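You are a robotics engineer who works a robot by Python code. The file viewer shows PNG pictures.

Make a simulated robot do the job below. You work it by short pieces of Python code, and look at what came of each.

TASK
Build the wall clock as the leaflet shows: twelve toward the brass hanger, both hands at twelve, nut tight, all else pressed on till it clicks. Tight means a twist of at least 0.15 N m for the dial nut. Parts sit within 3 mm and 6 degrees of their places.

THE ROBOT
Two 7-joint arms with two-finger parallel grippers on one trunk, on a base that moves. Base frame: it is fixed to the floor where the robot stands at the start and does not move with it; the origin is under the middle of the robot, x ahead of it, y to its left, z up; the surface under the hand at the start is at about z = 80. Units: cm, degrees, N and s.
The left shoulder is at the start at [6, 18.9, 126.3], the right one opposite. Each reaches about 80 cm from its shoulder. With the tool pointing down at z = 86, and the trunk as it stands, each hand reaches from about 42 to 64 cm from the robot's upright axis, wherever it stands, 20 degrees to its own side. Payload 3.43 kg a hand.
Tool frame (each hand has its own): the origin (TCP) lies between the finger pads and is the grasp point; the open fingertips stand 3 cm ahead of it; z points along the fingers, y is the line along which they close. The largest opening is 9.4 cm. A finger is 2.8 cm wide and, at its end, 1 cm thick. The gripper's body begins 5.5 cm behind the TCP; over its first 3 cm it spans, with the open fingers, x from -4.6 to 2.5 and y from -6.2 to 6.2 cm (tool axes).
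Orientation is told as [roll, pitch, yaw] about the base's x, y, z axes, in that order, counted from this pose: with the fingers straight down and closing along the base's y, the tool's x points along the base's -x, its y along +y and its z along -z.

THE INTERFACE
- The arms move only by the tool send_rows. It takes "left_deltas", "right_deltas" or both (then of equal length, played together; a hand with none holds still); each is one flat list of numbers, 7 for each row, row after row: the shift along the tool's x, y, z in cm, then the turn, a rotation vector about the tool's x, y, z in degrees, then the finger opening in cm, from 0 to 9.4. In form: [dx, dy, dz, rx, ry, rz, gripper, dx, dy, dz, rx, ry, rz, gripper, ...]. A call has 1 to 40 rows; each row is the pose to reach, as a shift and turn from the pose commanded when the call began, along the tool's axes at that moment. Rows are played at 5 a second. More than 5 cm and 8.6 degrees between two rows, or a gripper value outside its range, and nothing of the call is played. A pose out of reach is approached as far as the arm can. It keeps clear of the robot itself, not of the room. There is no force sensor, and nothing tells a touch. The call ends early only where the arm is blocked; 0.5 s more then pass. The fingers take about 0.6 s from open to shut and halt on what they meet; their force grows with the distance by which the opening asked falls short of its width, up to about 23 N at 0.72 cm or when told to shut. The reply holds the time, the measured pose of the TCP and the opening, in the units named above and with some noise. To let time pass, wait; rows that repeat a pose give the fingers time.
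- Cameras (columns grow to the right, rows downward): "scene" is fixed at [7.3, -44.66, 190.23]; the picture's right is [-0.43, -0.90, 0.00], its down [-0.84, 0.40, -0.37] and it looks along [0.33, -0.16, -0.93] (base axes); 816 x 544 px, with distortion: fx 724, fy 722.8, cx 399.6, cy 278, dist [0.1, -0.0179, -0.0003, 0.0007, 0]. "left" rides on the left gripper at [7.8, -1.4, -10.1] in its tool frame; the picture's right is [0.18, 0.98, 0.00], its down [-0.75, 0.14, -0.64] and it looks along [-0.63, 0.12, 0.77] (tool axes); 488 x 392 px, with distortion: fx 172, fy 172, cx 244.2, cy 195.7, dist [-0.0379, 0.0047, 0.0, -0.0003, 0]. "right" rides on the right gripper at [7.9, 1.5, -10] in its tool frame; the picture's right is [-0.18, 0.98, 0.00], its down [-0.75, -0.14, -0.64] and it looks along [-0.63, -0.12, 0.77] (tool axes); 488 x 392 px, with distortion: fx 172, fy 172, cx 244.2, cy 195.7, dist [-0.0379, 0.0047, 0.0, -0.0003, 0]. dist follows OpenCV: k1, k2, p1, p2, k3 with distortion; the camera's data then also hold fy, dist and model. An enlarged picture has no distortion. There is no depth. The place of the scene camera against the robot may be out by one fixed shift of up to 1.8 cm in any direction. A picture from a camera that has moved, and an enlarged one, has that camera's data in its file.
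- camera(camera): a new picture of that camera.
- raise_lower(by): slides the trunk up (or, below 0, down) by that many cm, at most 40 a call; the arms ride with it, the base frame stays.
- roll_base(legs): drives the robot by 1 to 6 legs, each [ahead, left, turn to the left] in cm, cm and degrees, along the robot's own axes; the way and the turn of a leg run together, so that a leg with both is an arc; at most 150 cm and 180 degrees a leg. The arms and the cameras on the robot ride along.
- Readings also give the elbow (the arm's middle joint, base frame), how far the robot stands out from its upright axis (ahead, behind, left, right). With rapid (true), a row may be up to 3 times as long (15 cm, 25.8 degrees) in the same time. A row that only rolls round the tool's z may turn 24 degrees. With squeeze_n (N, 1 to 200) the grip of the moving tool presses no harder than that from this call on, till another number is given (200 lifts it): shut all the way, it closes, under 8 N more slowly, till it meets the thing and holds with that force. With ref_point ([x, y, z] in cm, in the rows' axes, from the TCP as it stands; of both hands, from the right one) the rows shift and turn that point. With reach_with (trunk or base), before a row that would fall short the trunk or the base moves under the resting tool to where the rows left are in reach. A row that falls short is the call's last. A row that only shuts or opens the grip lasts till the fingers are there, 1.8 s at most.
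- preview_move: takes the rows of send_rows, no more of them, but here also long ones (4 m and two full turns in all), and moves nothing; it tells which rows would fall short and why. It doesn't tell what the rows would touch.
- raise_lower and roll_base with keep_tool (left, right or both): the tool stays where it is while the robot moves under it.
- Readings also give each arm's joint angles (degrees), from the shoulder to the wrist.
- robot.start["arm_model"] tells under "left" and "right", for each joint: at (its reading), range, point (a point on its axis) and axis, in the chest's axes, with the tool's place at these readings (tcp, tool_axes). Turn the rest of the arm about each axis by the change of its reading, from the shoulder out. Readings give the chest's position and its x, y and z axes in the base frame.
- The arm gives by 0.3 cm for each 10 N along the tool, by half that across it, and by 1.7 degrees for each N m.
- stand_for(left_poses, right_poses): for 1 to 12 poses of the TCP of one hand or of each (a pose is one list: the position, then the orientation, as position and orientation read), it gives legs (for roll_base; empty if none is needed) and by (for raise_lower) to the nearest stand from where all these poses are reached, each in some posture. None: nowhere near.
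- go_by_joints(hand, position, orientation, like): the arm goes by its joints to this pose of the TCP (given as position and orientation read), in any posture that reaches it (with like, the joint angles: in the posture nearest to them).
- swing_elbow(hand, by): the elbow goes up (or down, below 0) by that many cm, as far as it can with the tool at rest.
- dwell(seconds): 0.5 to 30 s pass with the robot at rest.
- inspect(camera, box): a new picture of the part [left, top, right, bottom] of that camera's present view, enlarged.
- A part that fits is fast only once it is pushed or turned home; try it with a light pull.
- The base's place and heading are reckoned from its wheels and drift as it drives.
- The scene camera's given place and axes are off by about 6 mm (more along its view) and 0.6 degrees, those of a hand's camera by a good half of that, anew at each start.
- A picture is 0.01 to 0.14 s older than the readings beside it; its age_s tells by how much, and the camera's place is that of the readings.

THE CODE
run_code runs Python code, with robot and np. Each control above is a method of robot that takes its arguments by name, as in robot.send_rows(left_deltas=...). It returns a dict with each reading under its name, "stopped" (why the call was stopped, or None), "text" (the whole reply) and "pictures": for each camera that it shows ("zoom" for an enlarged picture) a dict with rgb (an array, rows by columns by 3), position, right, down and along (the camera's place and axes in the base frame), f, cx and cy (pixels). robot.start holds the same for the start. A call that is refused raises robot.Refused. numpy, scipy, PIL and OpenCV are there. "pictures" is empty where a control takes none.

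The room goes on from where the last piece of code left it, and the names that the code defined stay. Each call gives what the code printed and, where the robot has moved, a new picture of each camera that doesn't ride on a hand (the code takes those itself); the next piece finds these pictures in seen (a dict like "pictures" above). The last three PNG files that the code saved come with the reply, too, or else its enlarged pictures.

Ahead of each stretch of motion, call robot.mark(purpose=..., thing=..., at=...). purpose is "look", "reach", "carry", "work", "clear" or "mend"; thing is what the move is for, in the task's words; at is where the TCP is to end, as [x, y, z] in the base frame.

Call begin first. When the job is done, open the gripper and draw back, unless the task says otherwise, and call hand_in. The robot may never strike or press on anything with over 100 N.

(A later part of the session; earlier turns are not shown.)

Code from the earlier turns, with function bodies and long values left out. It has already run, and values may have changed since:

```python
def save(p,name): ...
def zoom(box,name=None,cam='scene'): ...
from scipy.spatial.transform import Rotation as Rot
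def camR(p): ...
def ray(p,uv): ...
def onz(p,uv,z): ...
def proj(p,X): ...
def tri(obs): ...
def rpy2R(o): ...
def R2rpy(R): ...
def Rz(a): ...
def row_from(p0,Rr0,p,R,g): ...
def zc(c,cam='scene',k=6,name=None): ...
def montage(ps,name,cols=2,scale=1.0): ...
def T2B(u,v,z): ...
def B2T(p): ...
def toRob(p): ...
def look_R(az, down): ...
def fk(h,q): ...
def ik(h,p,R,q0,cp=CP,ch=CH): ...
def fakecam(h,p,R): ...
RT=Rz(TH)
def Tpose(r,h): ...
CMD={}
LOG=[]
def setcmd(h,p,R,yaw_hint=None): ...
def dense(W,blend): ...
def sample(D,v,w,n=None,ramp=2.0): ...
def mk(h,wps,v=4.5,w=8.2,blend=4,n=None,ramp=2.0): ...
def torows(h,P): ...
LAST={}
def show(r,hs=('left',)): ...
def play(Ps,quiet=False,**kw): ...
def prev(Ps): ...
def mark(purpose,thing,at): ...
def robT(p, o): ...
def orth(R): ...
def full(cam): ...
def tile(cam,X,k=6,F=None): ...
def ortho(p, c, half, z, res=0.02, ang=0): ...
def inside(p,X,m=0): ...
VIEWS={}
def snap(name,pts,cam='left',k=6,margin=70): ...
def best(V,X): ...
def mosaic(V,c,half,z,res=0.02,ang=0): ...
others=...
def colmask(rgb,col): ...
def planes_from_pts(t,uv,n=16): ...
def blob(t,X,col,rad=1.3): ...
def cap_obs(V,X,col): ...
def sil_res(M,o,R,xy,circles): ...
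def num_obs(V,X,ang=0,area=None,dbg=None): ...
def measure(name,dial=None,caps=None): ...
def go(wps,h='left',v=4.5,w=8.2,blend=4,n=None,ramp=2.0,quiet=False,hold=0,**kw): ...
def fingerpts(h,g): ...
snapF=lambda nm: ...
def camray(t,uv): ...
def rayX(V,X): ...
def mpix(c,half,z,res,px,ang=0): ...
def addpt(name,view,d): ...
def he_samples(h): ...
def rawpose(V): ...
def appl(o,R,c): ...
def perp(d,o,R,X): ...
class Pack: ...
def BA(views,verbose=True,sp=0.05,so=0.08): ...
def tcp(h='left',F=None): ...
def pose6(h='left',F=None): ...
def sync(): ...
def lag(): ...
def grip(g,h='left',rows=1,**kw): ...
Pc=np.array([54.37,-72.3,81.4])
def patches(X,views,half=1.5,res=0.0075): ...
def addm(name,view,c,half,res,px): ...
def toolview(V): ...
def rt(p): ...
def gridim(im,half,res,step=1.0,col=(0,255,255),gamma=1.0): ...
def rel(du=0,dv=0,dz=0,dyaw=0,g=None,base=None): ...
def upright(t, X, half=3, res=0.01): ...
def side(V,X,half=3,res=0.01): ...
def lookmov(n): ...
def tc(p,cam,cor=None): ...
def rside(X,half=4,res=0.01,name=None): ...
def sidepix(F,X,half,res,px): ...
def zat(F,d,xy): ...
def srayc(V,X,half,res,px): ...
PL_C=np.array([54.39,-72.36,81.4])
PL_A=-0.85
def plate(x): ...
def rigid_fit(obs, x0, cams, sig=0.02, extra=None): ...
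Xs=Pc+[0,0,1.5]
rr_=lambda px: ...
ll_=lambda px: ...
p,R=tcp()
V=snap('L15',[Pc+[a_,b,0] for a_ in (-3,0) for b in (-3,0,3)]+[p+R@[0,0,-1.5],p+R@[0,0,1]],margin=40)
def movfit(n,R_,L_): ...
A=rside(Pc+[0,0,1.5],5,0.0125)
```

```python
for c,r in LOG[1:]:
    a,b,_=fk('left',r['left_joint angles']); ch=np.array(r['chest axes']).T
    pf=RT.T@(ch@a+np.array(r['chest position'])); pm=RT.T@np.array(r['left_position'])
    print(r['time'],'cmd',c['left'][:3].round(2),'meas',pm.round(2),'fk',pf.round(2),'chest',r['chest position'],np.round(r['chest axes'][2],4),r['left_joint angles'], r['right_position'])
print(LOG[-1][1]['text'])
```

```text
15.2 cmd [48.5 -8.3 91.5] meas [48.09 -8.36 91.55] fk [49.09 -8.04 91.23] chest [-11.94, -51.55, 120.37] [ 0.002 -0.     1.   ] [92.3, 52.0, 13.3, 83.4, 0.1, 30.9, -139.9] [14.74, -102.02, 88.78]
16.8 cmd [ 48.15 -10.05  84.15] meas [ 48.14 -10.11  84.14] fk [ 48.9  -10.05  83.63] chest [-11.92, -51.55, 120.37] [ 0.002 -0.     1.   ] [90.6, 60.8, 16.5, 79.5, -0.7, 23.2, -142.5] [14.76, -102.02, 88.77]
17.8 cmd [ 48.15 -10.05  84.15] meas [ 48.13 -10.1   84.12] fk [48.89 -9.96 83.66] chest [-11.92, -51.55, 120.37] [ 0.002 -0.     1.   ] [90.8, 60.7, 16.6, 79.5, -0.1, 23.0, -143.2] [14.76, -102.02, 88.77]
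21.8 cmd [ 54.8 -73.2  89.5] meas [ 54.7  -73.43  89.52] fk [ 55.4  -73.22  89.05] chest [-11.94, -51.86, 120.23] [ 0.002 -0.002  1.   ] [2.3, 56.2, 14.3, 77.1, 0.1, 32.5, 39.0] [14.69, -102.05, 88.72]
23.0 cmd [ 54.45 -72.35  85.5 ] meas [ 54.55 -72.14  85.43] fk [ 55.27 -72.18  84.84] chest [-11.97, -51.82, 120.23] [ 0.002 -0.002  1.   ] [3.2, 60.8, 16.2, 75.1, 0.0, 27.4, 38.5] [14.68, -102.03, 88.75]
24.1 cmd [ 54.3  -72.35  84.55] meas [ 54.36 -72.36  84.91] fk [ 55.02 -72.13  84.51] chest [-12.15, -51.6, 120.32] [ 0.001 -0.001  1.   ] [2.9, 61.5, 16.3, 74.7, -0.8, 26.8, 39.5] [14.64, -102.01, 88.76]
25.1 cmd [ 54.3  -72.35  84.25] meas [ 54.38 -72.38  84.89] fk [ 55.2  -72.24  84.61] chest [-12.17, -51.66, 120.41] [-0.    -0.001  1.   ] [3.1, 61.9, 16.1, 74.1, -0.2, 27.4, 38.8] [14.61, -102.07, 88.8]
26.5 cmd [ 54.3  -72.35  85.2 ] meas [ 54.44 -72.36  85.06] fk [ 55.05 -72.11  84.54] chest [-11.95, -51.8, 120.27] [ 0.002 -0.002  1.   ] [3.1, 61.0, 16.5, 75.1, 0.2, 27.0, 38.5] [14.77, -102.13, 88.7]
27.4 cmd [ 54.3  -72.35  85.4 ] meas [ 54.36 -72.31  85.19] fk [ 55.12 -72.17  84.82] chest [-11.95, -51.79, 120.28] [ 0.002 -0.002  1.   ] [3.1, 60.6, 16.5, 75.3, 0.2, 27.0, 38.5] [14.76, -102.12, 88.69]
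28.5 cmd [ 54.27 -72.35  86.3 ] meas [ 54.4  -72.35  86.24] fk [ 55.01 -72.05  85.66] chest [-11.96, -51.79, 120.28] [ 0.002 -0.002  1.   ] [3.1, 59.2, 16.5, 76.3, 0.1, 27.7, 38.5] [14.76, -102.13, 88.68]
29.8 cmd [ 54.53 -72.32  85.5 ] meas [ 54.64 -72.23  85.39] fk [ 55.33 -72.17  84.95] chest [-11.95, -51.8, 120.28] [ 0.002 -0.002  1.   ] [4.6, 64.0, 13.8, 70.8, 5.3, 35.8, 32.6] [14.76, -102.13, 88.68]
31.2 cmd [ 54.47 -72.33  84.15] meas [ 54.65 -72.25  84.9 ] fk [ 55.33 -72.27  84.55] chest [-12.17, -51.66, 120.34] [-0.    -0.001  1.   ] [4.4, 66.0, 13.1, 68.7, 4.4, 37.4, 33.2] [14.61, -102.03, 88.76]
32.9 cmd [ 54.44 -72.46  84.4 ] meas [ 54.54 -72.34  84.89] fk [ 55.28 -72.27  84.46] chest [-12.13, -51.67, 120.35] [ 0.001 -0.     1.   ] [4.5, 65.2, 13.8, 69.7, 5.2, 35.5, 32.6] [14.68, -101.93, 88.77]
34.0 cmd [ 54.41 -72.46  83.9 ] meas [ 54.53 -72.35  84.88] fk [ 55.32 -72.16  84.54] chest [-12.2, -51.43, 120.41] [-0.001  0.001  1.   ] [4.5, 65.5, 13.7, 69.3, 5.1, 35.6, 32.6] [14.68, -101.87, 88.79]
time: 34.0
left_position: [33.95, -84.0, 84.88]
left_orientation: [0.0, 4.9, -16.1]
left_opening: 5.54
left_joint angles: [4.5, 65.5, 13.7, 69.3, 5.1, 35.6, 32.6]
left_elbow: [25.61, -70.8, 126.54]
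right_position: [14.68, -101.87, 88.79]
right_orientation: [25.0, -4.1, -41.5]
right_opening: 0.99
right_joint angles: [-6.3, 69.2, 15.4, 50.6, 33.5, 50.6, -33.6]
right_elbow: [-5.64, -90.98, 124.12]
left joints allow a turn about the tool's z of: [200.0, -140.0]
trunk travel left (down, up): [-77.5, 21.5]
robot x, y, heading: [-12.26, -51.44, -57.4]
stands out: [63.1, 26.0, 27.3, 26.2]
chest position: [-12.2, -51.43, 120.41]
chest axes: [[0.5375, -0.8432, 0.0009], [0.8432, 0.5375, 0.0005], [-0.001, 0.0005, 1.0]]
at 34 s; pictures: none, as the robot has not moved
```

```python
mark('mend','clock movement',rel(dz=1.0))
r=go([rel(0.05,0.08,0.9),rel(0.05,0.08,1.0,g=6.4)],v=0.5,blend=0.02,hold=1)
lag()
A=rside(Pc+[0,0,1.5],5,0.008,'R16')
montage([gridim(A,5,0.008,1,gamma=0.6)],'b.png',cols=1)
```

```text
left t 35.5 pos [ 54.58 -72.34  84.89] rpy [ 0.2  5.1 -1.1] open 6.49 err [ 0.12  0.04 -0.01] q [ 4. 65. 14. 70.  5. 35. 33.] 
at [ 54.638 -72.422  84.954   0.11    5.168  -1.134] lag [ 0.178 -0.042  0.054 -0.29  -0.432  0.166] open 6.49
at 36 s; pictures: scene, b.png
```

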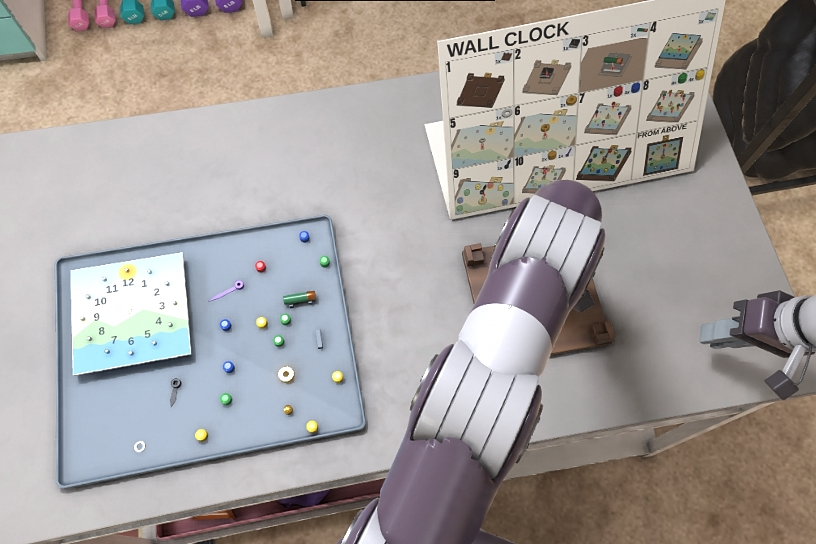

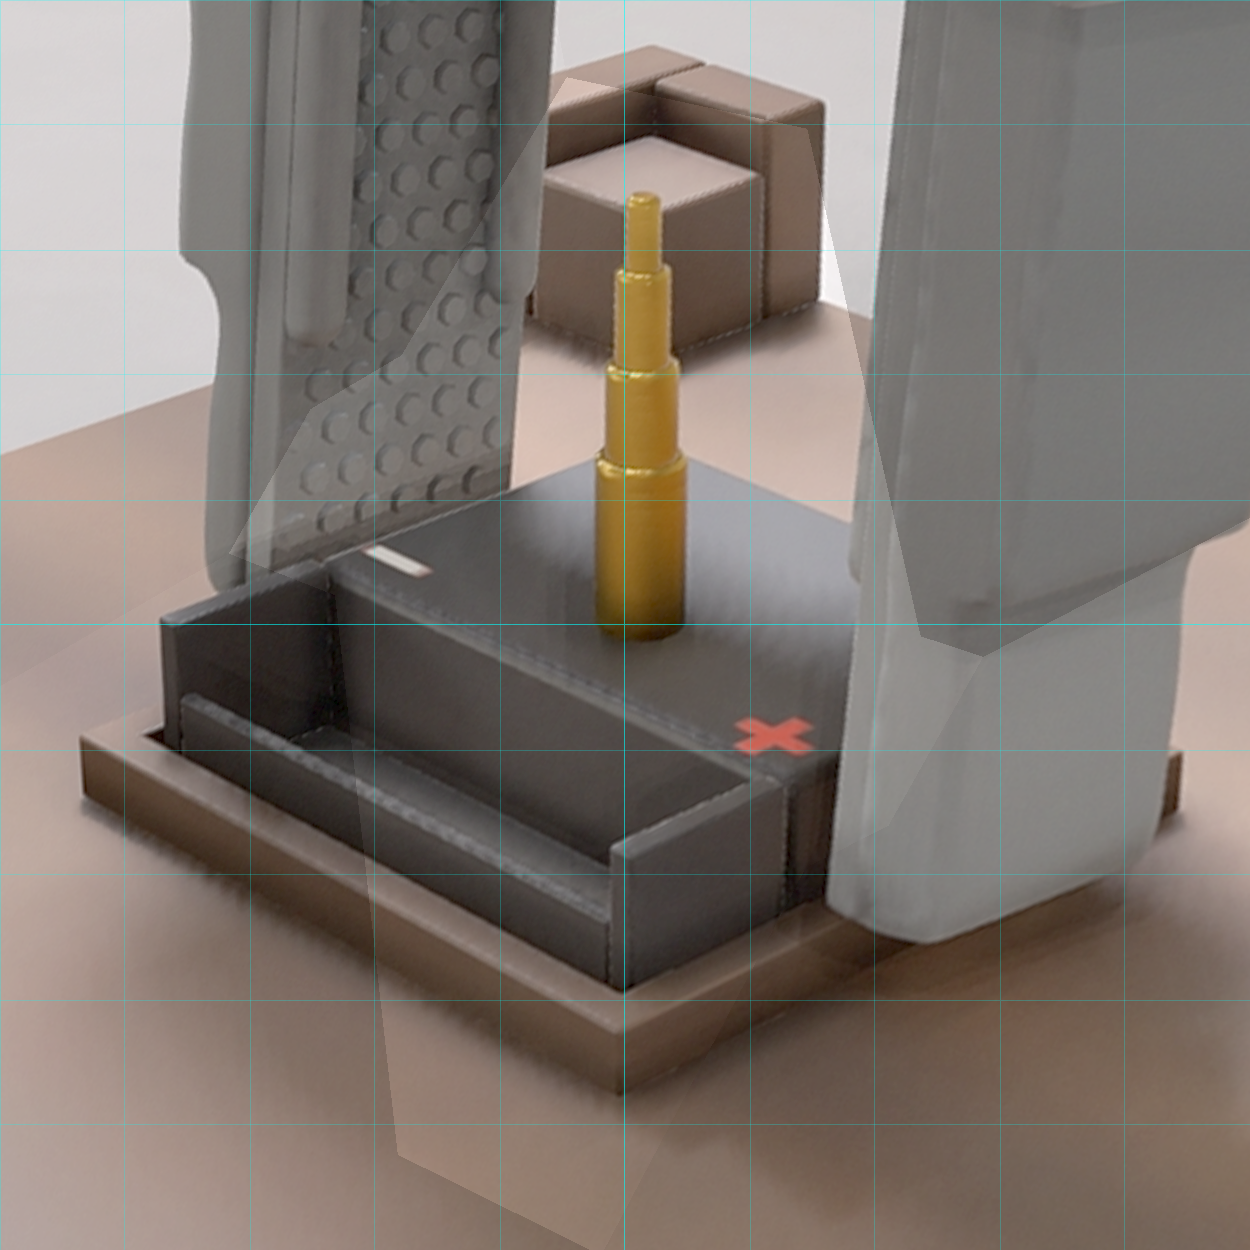

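```python
t=rel(-0.2,0.0,0.42); t[4]=0.2; t[3]=0.2; t[5]=-1.0
mark('mend','clock movement',t)
r=go([t],v=0.8,w=3); lag()
r=grip(0); lag()
A=rside(Pc+[0,0,1.5],5,0.0125)
mark('work','clock movement',rel(dz=-0.65))
r=go([rel(0,0,-0.65)],v=0.3); lag()
B=rside(Pc+[0,0,1.5],5,0.0125)
montage([gridim(i,5,0.0125,1,gamma=0.7) for i in (A,B)],'b.png')
```

```text
left t 36.8 pos [ 54.36 -72.28  85.21] rpy [-0.1  0.1 -0.9] open 6.46 err [ 0.1   0.1  -0.11] q [ 3. 61. 17. 75.  0. 28. 38.] 
at [ 54.349 -72.423  85.054   0.046   0.203  -0.871] lag [ 0.089 -0.043 -0.266 -0.154  0.003  0.129] open 6.46
left t 37.8 pos [ 54.35 -72.34  85.21] rpy [ 0.  -0.1 -0.9] open 5.48 err [ 0.09  0.04 -0.11] q [ 3. 61. 17. 75. -0. 28. 39.] 
at [ 54.365 -72.238  85.237  -0.02   -0.132  -0.928] lag [ 0.105  0.142 -0.083 -0.22  -0.332  0.072] open 5.48
left t 39.0 pos [ 54.3  -72.45  85.2 ] rpy [ 0.  -0.1 -0.9] open 5.48 err [ 0.04 -0.07  0.53] q [ 3. 61. 16. 74.  0. 28. 39.] 
at [ 54.384 -72.254  85.214  -0.08   -0.12   -0.937] lag [ 0.124  0.126  0.544 -0.28  -0.32   0.063] open 5.48
at 39 s; pictures: scene, b.png
```

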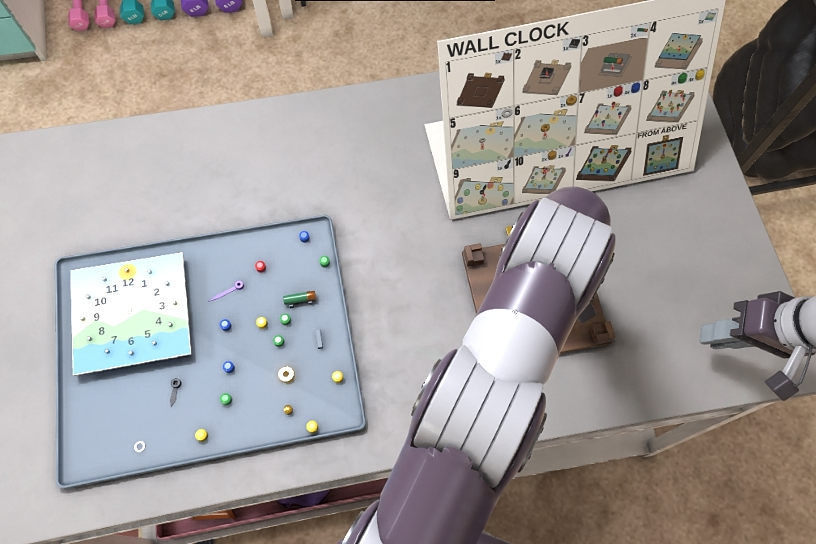

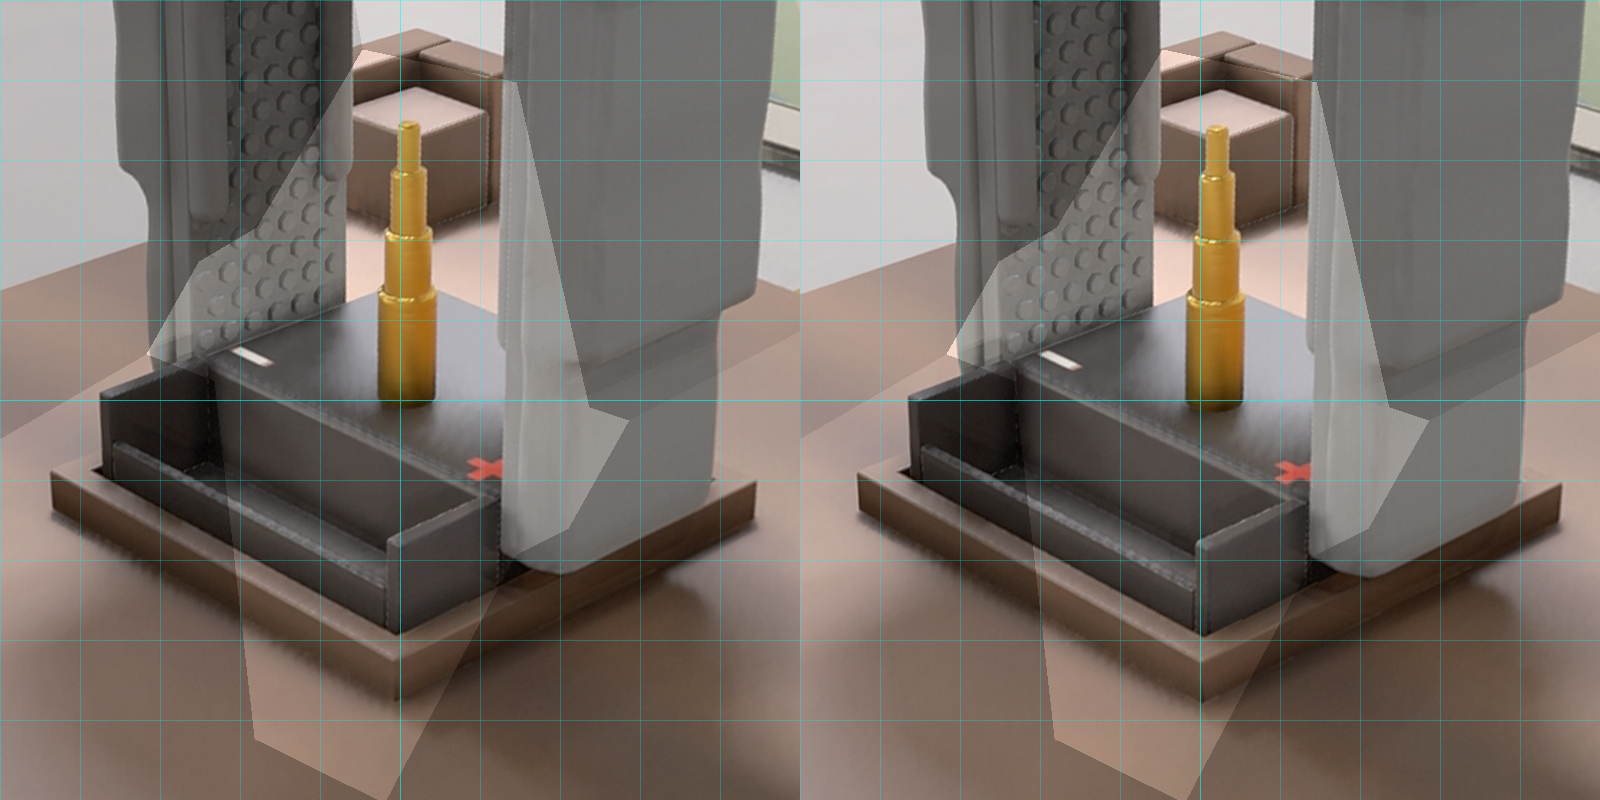

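```python
def pose6(h='left',F=None):
    p1,R1=tcp(h,F); p2,R2=Tpose(LAST,h); p=0.2*p1+0.8*p2; R=orth(0.5*R1+0.5*R2)
    o=R2rpy(R); o[2]+=360*np.round((CMD[h][5]-o[2])/360); return np.r_[p,o]
mark('work','clock movement',rel(dz=0.92))
r=go([rel(0,0,0.92)],v=0.5); lag()
C=rside(Pc+[0,0,1.5],5,0.0125)
montage([gridim(i,5,0.0125,1,gamma=0.7) for i in (A,C)],'b.png')
```

```text
left t 40.0 pos [ 54.43 -72.19  85.5 ] rpy [ 0.  -0.1 -0.9] open 5.48 err [ 0.17  0.19 -0.09] q [ 3. 60. 17. 75. -0. 28. 39.] 
at [ 54.423 -72.192  85.485  -0.005  -0.071  -0.95 ] lag [ 0.163  0.188 -0.105 -0.205 -0.271  0.05 ] open 5.48
at 40 s; pictures: scene, b.png
```

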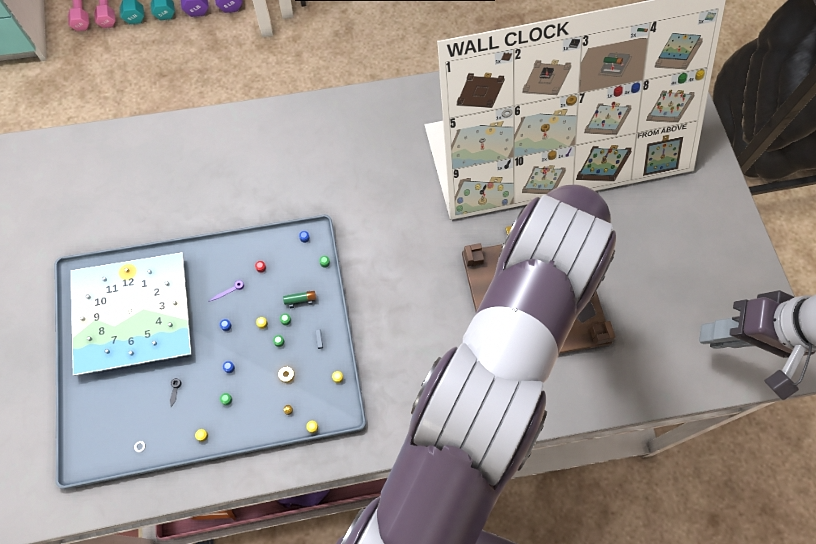

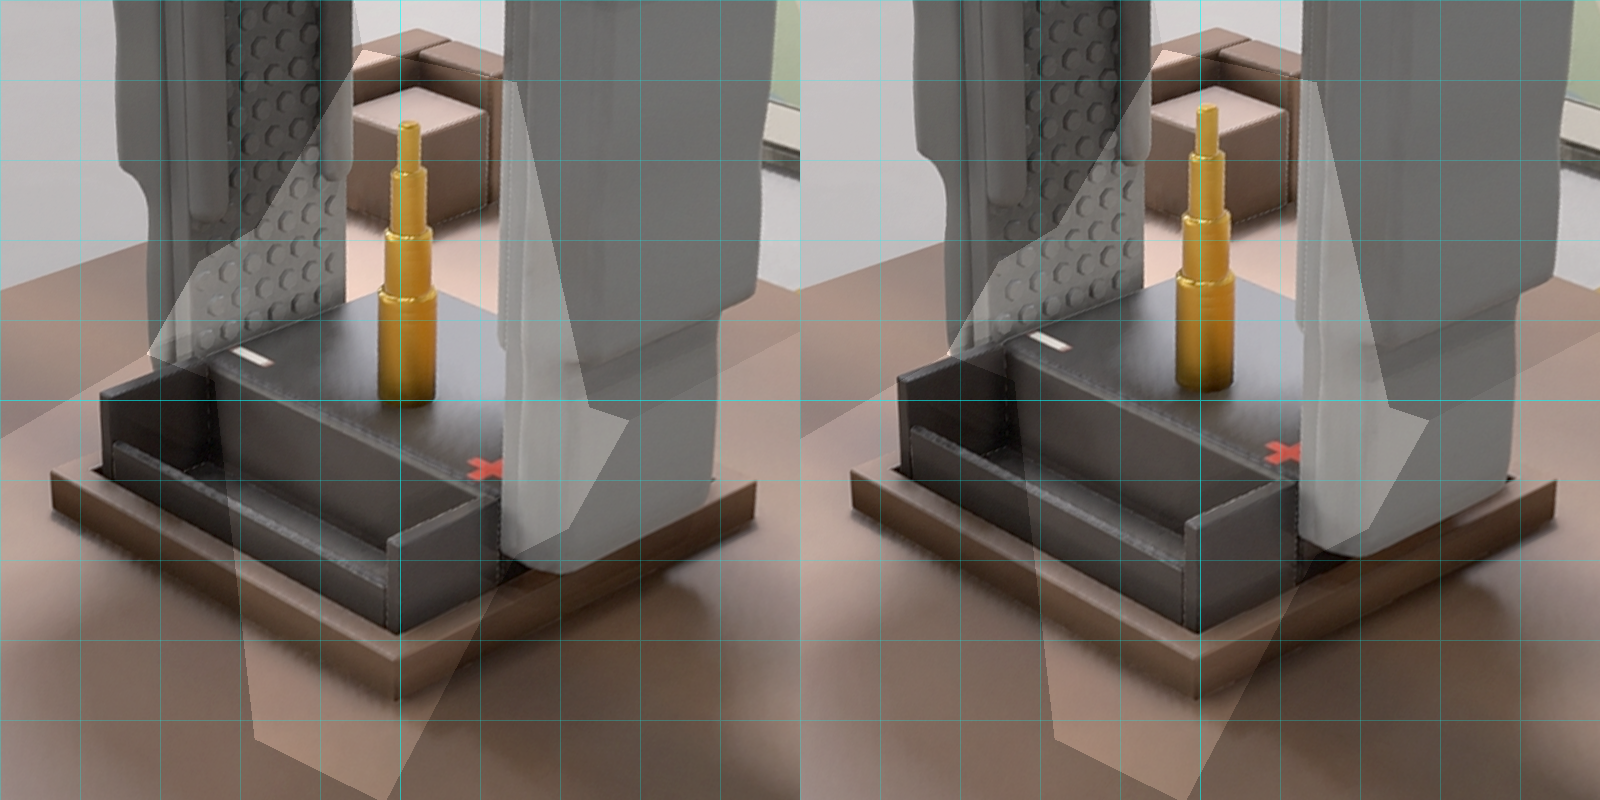

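```python
base0=CMD['left'].copy()   # movement 0.25 above the floor here
mark('mend','clock movement',rel(dz=0.5))
r=go([rel(0,0,0.6),rel(0,0,2.4)],v=1.0,blend=0.1); lag()
r=go([rel(0,0,0.55,base=base0)],v=0.8); lag()
p,R=tcp()
V=snap('L17',[Pc+[a_,b,0] for a_ in (-3,0) for b in (-3,0,3)]+[p+R@[0,0,-1.0],p+R@[0,0,1]],margin=40)
montage([gridim(mosaic(V,Pc+[1,0,0],5,81.4,0.008),5,0.008,1,gamma=0.6)],'a.png',cols=1)
montage([gridim(rside(Pc+[0,0,1.5],5,0.008,'R17'),5,0.008,1,gamma=0.6)],'b.png',cols=1)
```

```text
left t 41.3 pos [ 54.38 -72.21  87.88] rpy [ 0.  -0.1 -0.9] open 5.48 err [ 0.12  0.17 -0.11] q [ 3. 57. 17. 77. -0. 29. 39.] 
at [ 54.361 -72.212  87.869  -0.013  -0.115  -0.906] lag [ 0.101  0.168 -0.121 -0.213 -0.315  0.094] open 5.48
left t 42.5 pos [ 54.32 -72.4   85.97] rpy [ 0.1 -0.1 -0.9] open 5.48 err [ 0.06 -0.02 -0.17] q [ 3. 60. 17. 75. -0. 28. 39.] 
at [ 54.355 -72.392  85.975   0.059  -0.136  -0.964] lag [ 0.095 -0.012 -0.165 -0.141 -0.336  0.036] open 5.48
at 43 s; pictures: scene, a.png, b.png
```

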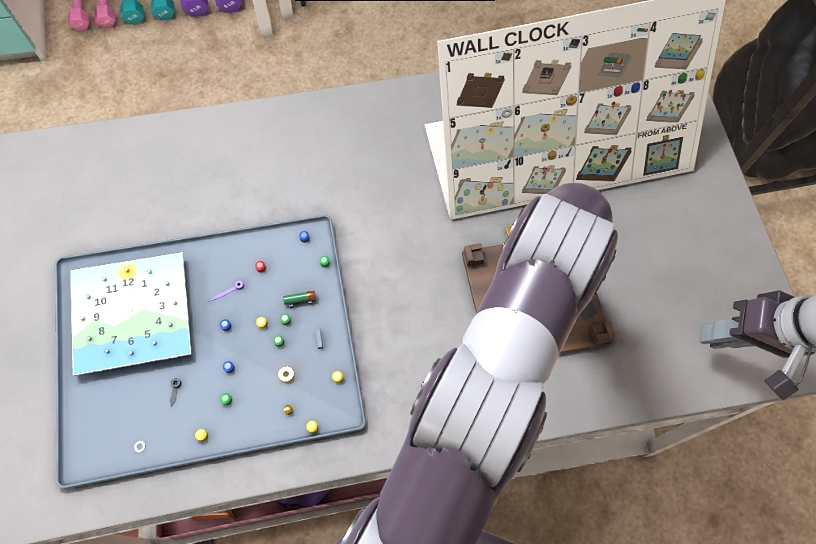

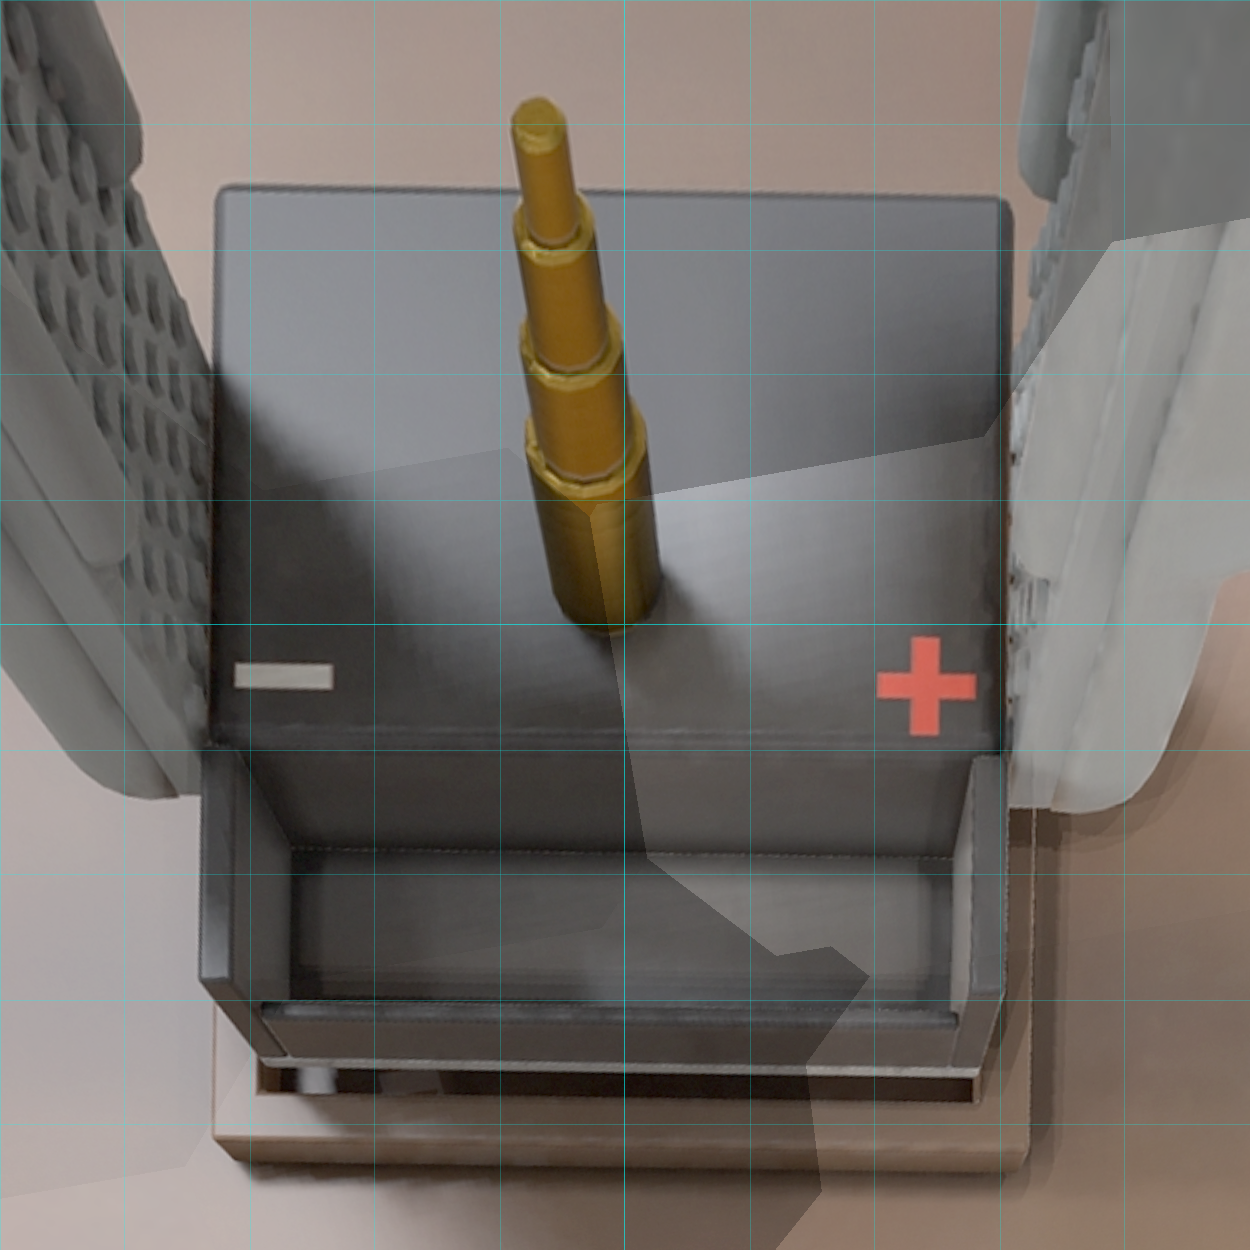

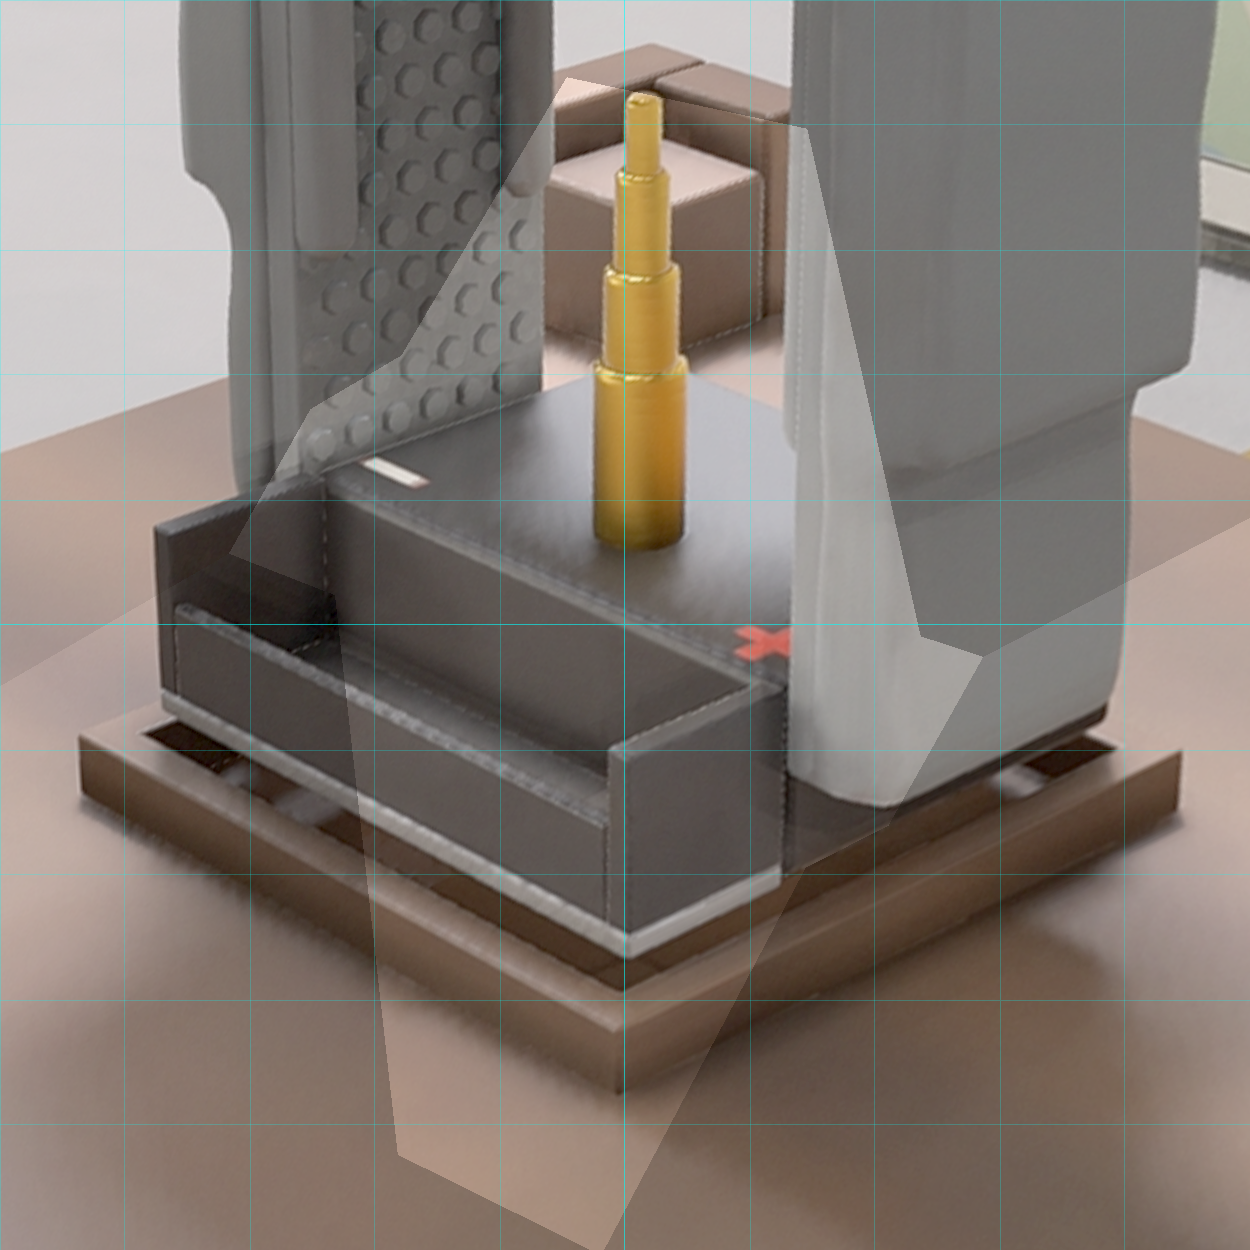

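```python
mark('mend','clock movement',rel(dz=-1.0))
r=go([rel(0,-0.02,-1.0)],v=0.25); lag()
B=rside(Pc+[0,0,1.5],5,0.0125)
montage([gridim(i,5,0.0125,1,gamma=0.7) for i in (A,B)],'b.png')
```

```text
left t 44.0 pos [ 54.34 -72.38  85.18] rpy [ 0.  -0.2 -0.9] open 5.48 err [0.08 0.02 0.04] q [ 3. 61. 17. 74. -0. 28. 39.] 
at [ 54.319 -72.367  85.185  -0.004  -0.147  -0.905] lag [ 0.059  0.033  0.045 -0.204 -0.347  0.095] open 5.48
at 44 s; pictures: scene, b.png
```

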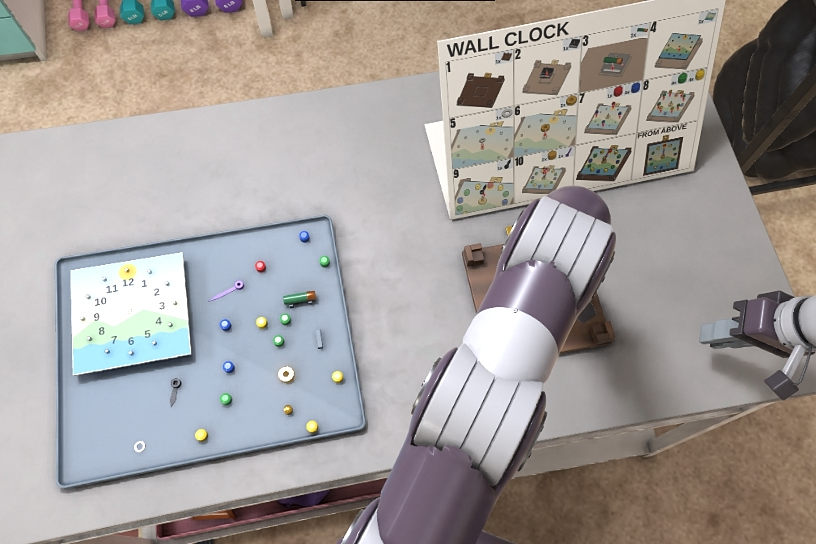

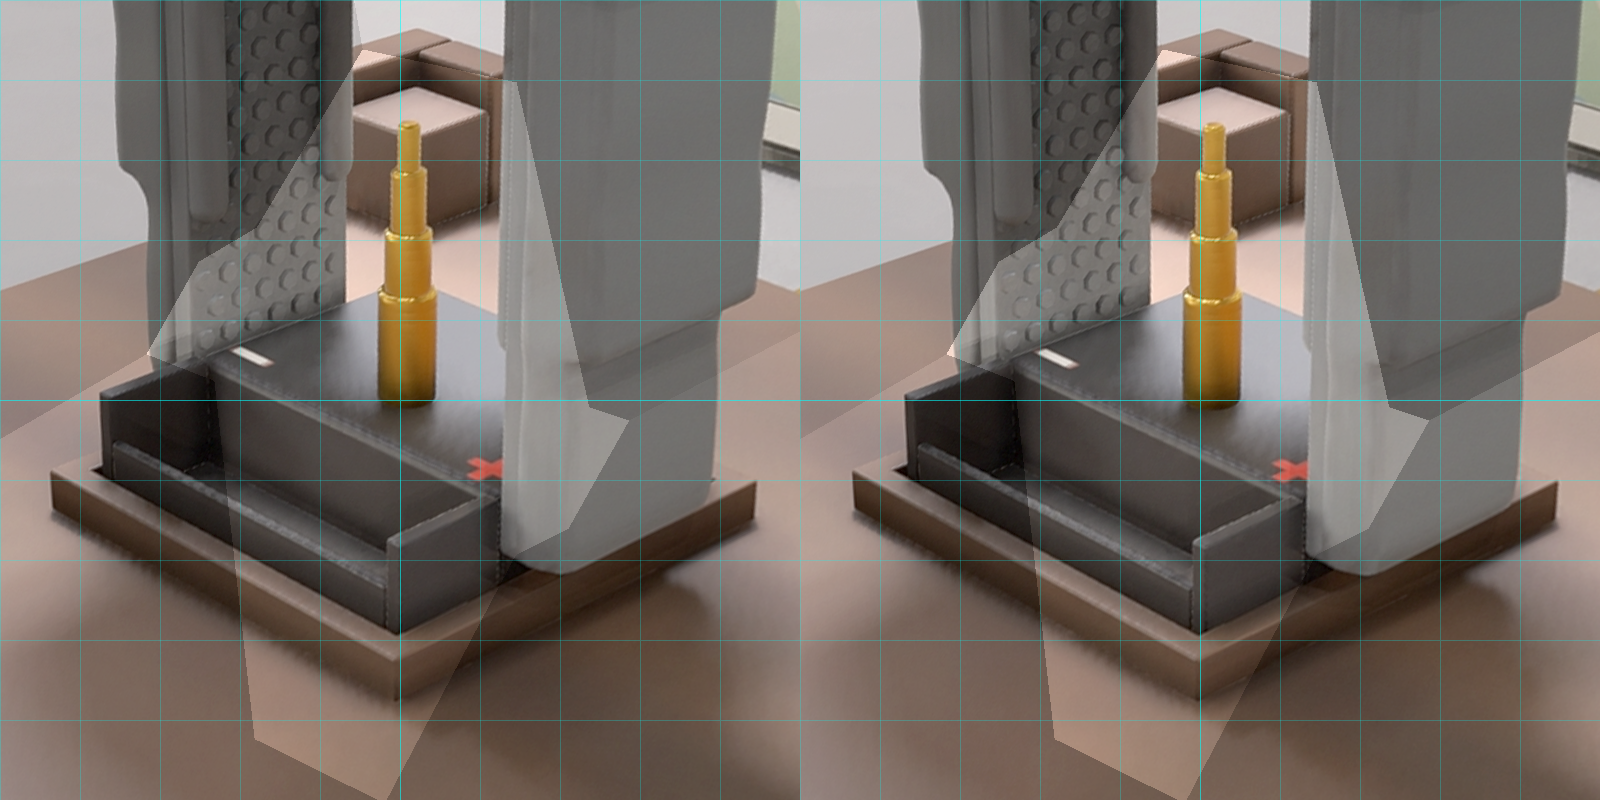

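```python
mark('work','clock movement',rel(dz=-0.9))
r=go([rel(0,0,-0.9)],v=0.3,hold=1); lag()
B=rside(Pc+[0,0,1.5],5,0.0125)
r=go([rel(0,0,1.33)],v=0.6); lag()
C=rside(Pc+[0,0,1.5],5,0.0125)
montage([gridim(i,5,0.0125,1,gamma=0.7) for i in (B,C)],'b.png')
```

```text
left t 45.5 pos [ 54.34 -72.39  85.17] rpy [ 0.  -0.1 -0.9] open 5.5 err [0.08 0.01 0.93] q [ 3. 62. 16. 73. -0. 28. 39.] 
at [ 54.322 -72.377  85.175   0.009  -0.073  -0.899] lag [ 0.062  0.023  0.935 -0.191 -0.273  0.101] open 5.5
left t 46.8 pos [ 54.31 -72.29  85.43] rpy [ 0.  -0.1 -0.9] open 5.52 err [ 0.05  0.11 -0.14] q [ 3. 60. 17. 75. -0. 28. 39.] 
at [ 54.304 -72.304  85.445  -0.009  -0.104  -0.911] lag [ 0.044  0.096 -0.125 -0.209 -0.304  0.089] open 5.52
at 47 s; pictures: scene, b.png
```

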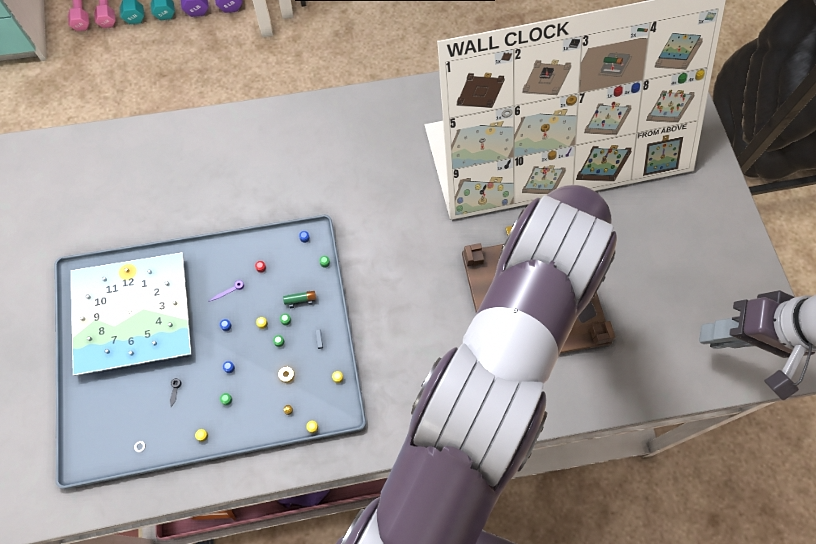

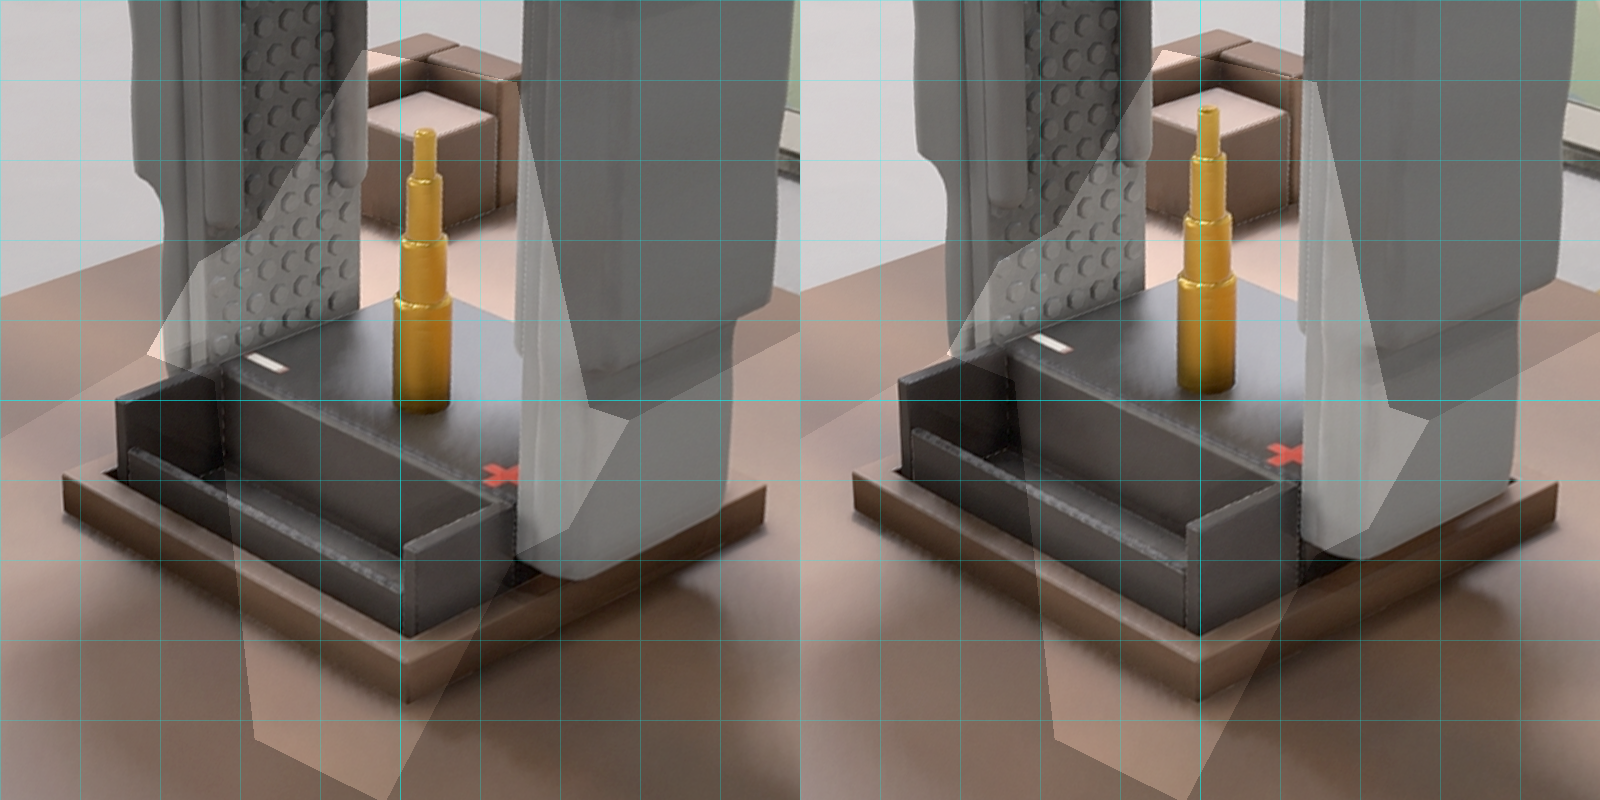

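```python
base0=CMD['left'].copy(); print(base0)
mark('mend','clock movement',rel(dz=-0.15))
r=go([rel(0,0,0.6),rel(0,0,2.4)],v=1.0,blend=0.1,quiet=True)
r=go([rel(0,0,0.75,base=base0)],v=0.8); 
A2=rside(Pc+[0,0,1.5],5,0.0125)
r=go([rel(0,-0.01,-0.14,base=base0)],v=0.25); lag()
B2=rside(Pc+[0,0,1.5],5,0.0125)
montage([gridim(i,5,0.0125,1,gamma=0.7) for i in (A,B2)],'b.png')
```

```text
[ 54.26 -72.4   85.57   0.2    0.2   -1.  ]
left t 49.4 pos [ 54.27 -72.41  86.1 ] rpy [ 0.  -0.1 -0.9] open 5.52 err [ 0.01 -0.01 -0.22] q [ 3. 59. 17. 75. -0. 28. 39.] 
left t 50.7 pos [ 54.41 -72.45  85.19] rpy [ 0.  -0.1 -0.9] open 5.52 err [ 0.15 -0.04 -0.24] q [ 3. 60. 17. 74. -0. 28. 39.] 
at [ 54.391 -72.448  85.209  -0.053  -0.149  -0.94 ] lag [ 0.131 -0.038 -0.221 -0.253 -0.349  0.06 ] open 5.52
at 51 s; pictures: scene, b.png
```

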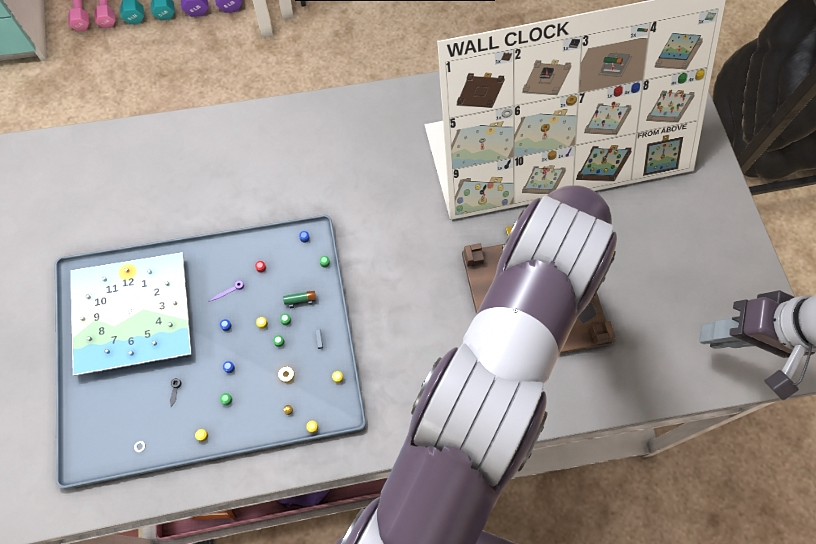

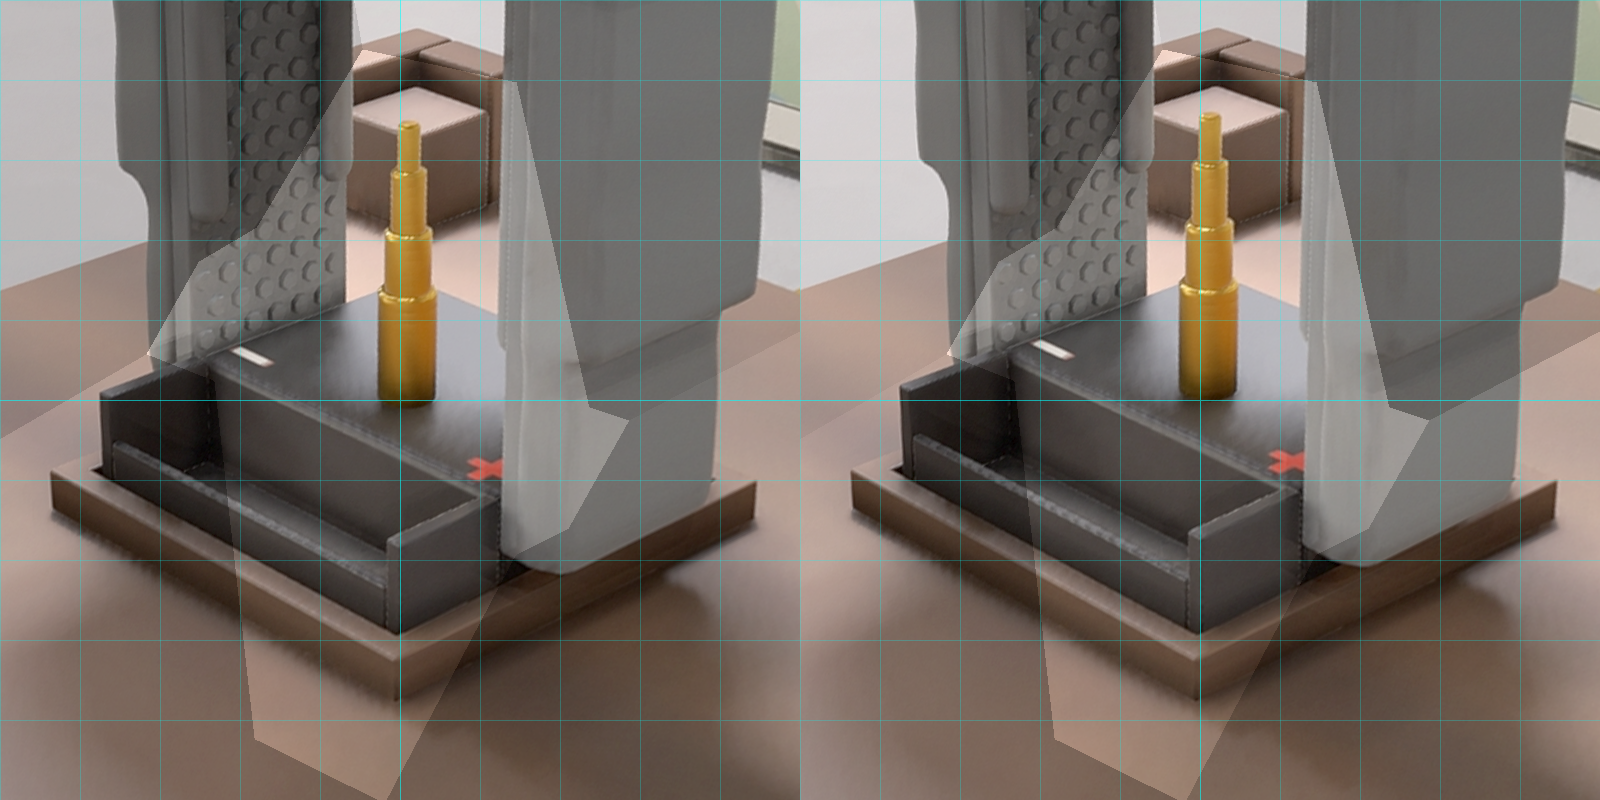

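```python
mark('work','clock movement',rel(dz=-1.2))
r=go([rel(0,0,-1.2)],v=0.35); lag()
Sb=snap('S18',[np.r_[others['batt'][:2],81.5]],'scene')
bc=np.array([61.5,-35.8,81.6])
montage([gridim(mosaic(Sb,bc,4,81.6,0.01),4,0.01,1),gridim(mosaic(VIEWS['L4'],bc,4,81.6,0.01),4,0.01,1)],'a.png')
VIEWS['R1x']={'F':None,'tiles':[]}
montage([gridim(side(VIEWS['L8'],bc,4,0.01),4,0.01,1),gridim(side(VIEWS['L4'],bc,4,0.01),4,0.01,1)],'b.png')
```

```text
left t 52.1 pos [ 54.31 -72.39  85.24] rpy [ 0.  -0.1 -0.9] open 5.53 err [0.05 0.02 1.01] q [ 3. 62. 17. 73. -0. 28. 39.] 
at [ 54.329 -72.38   85.216  -0.037  -0.051  -0.935] lag [ 0.069  0.03   0.986 -0.237 -0.251  0.065] open 5.53
at 52 s; pictures: scene, a.png, b.png
```

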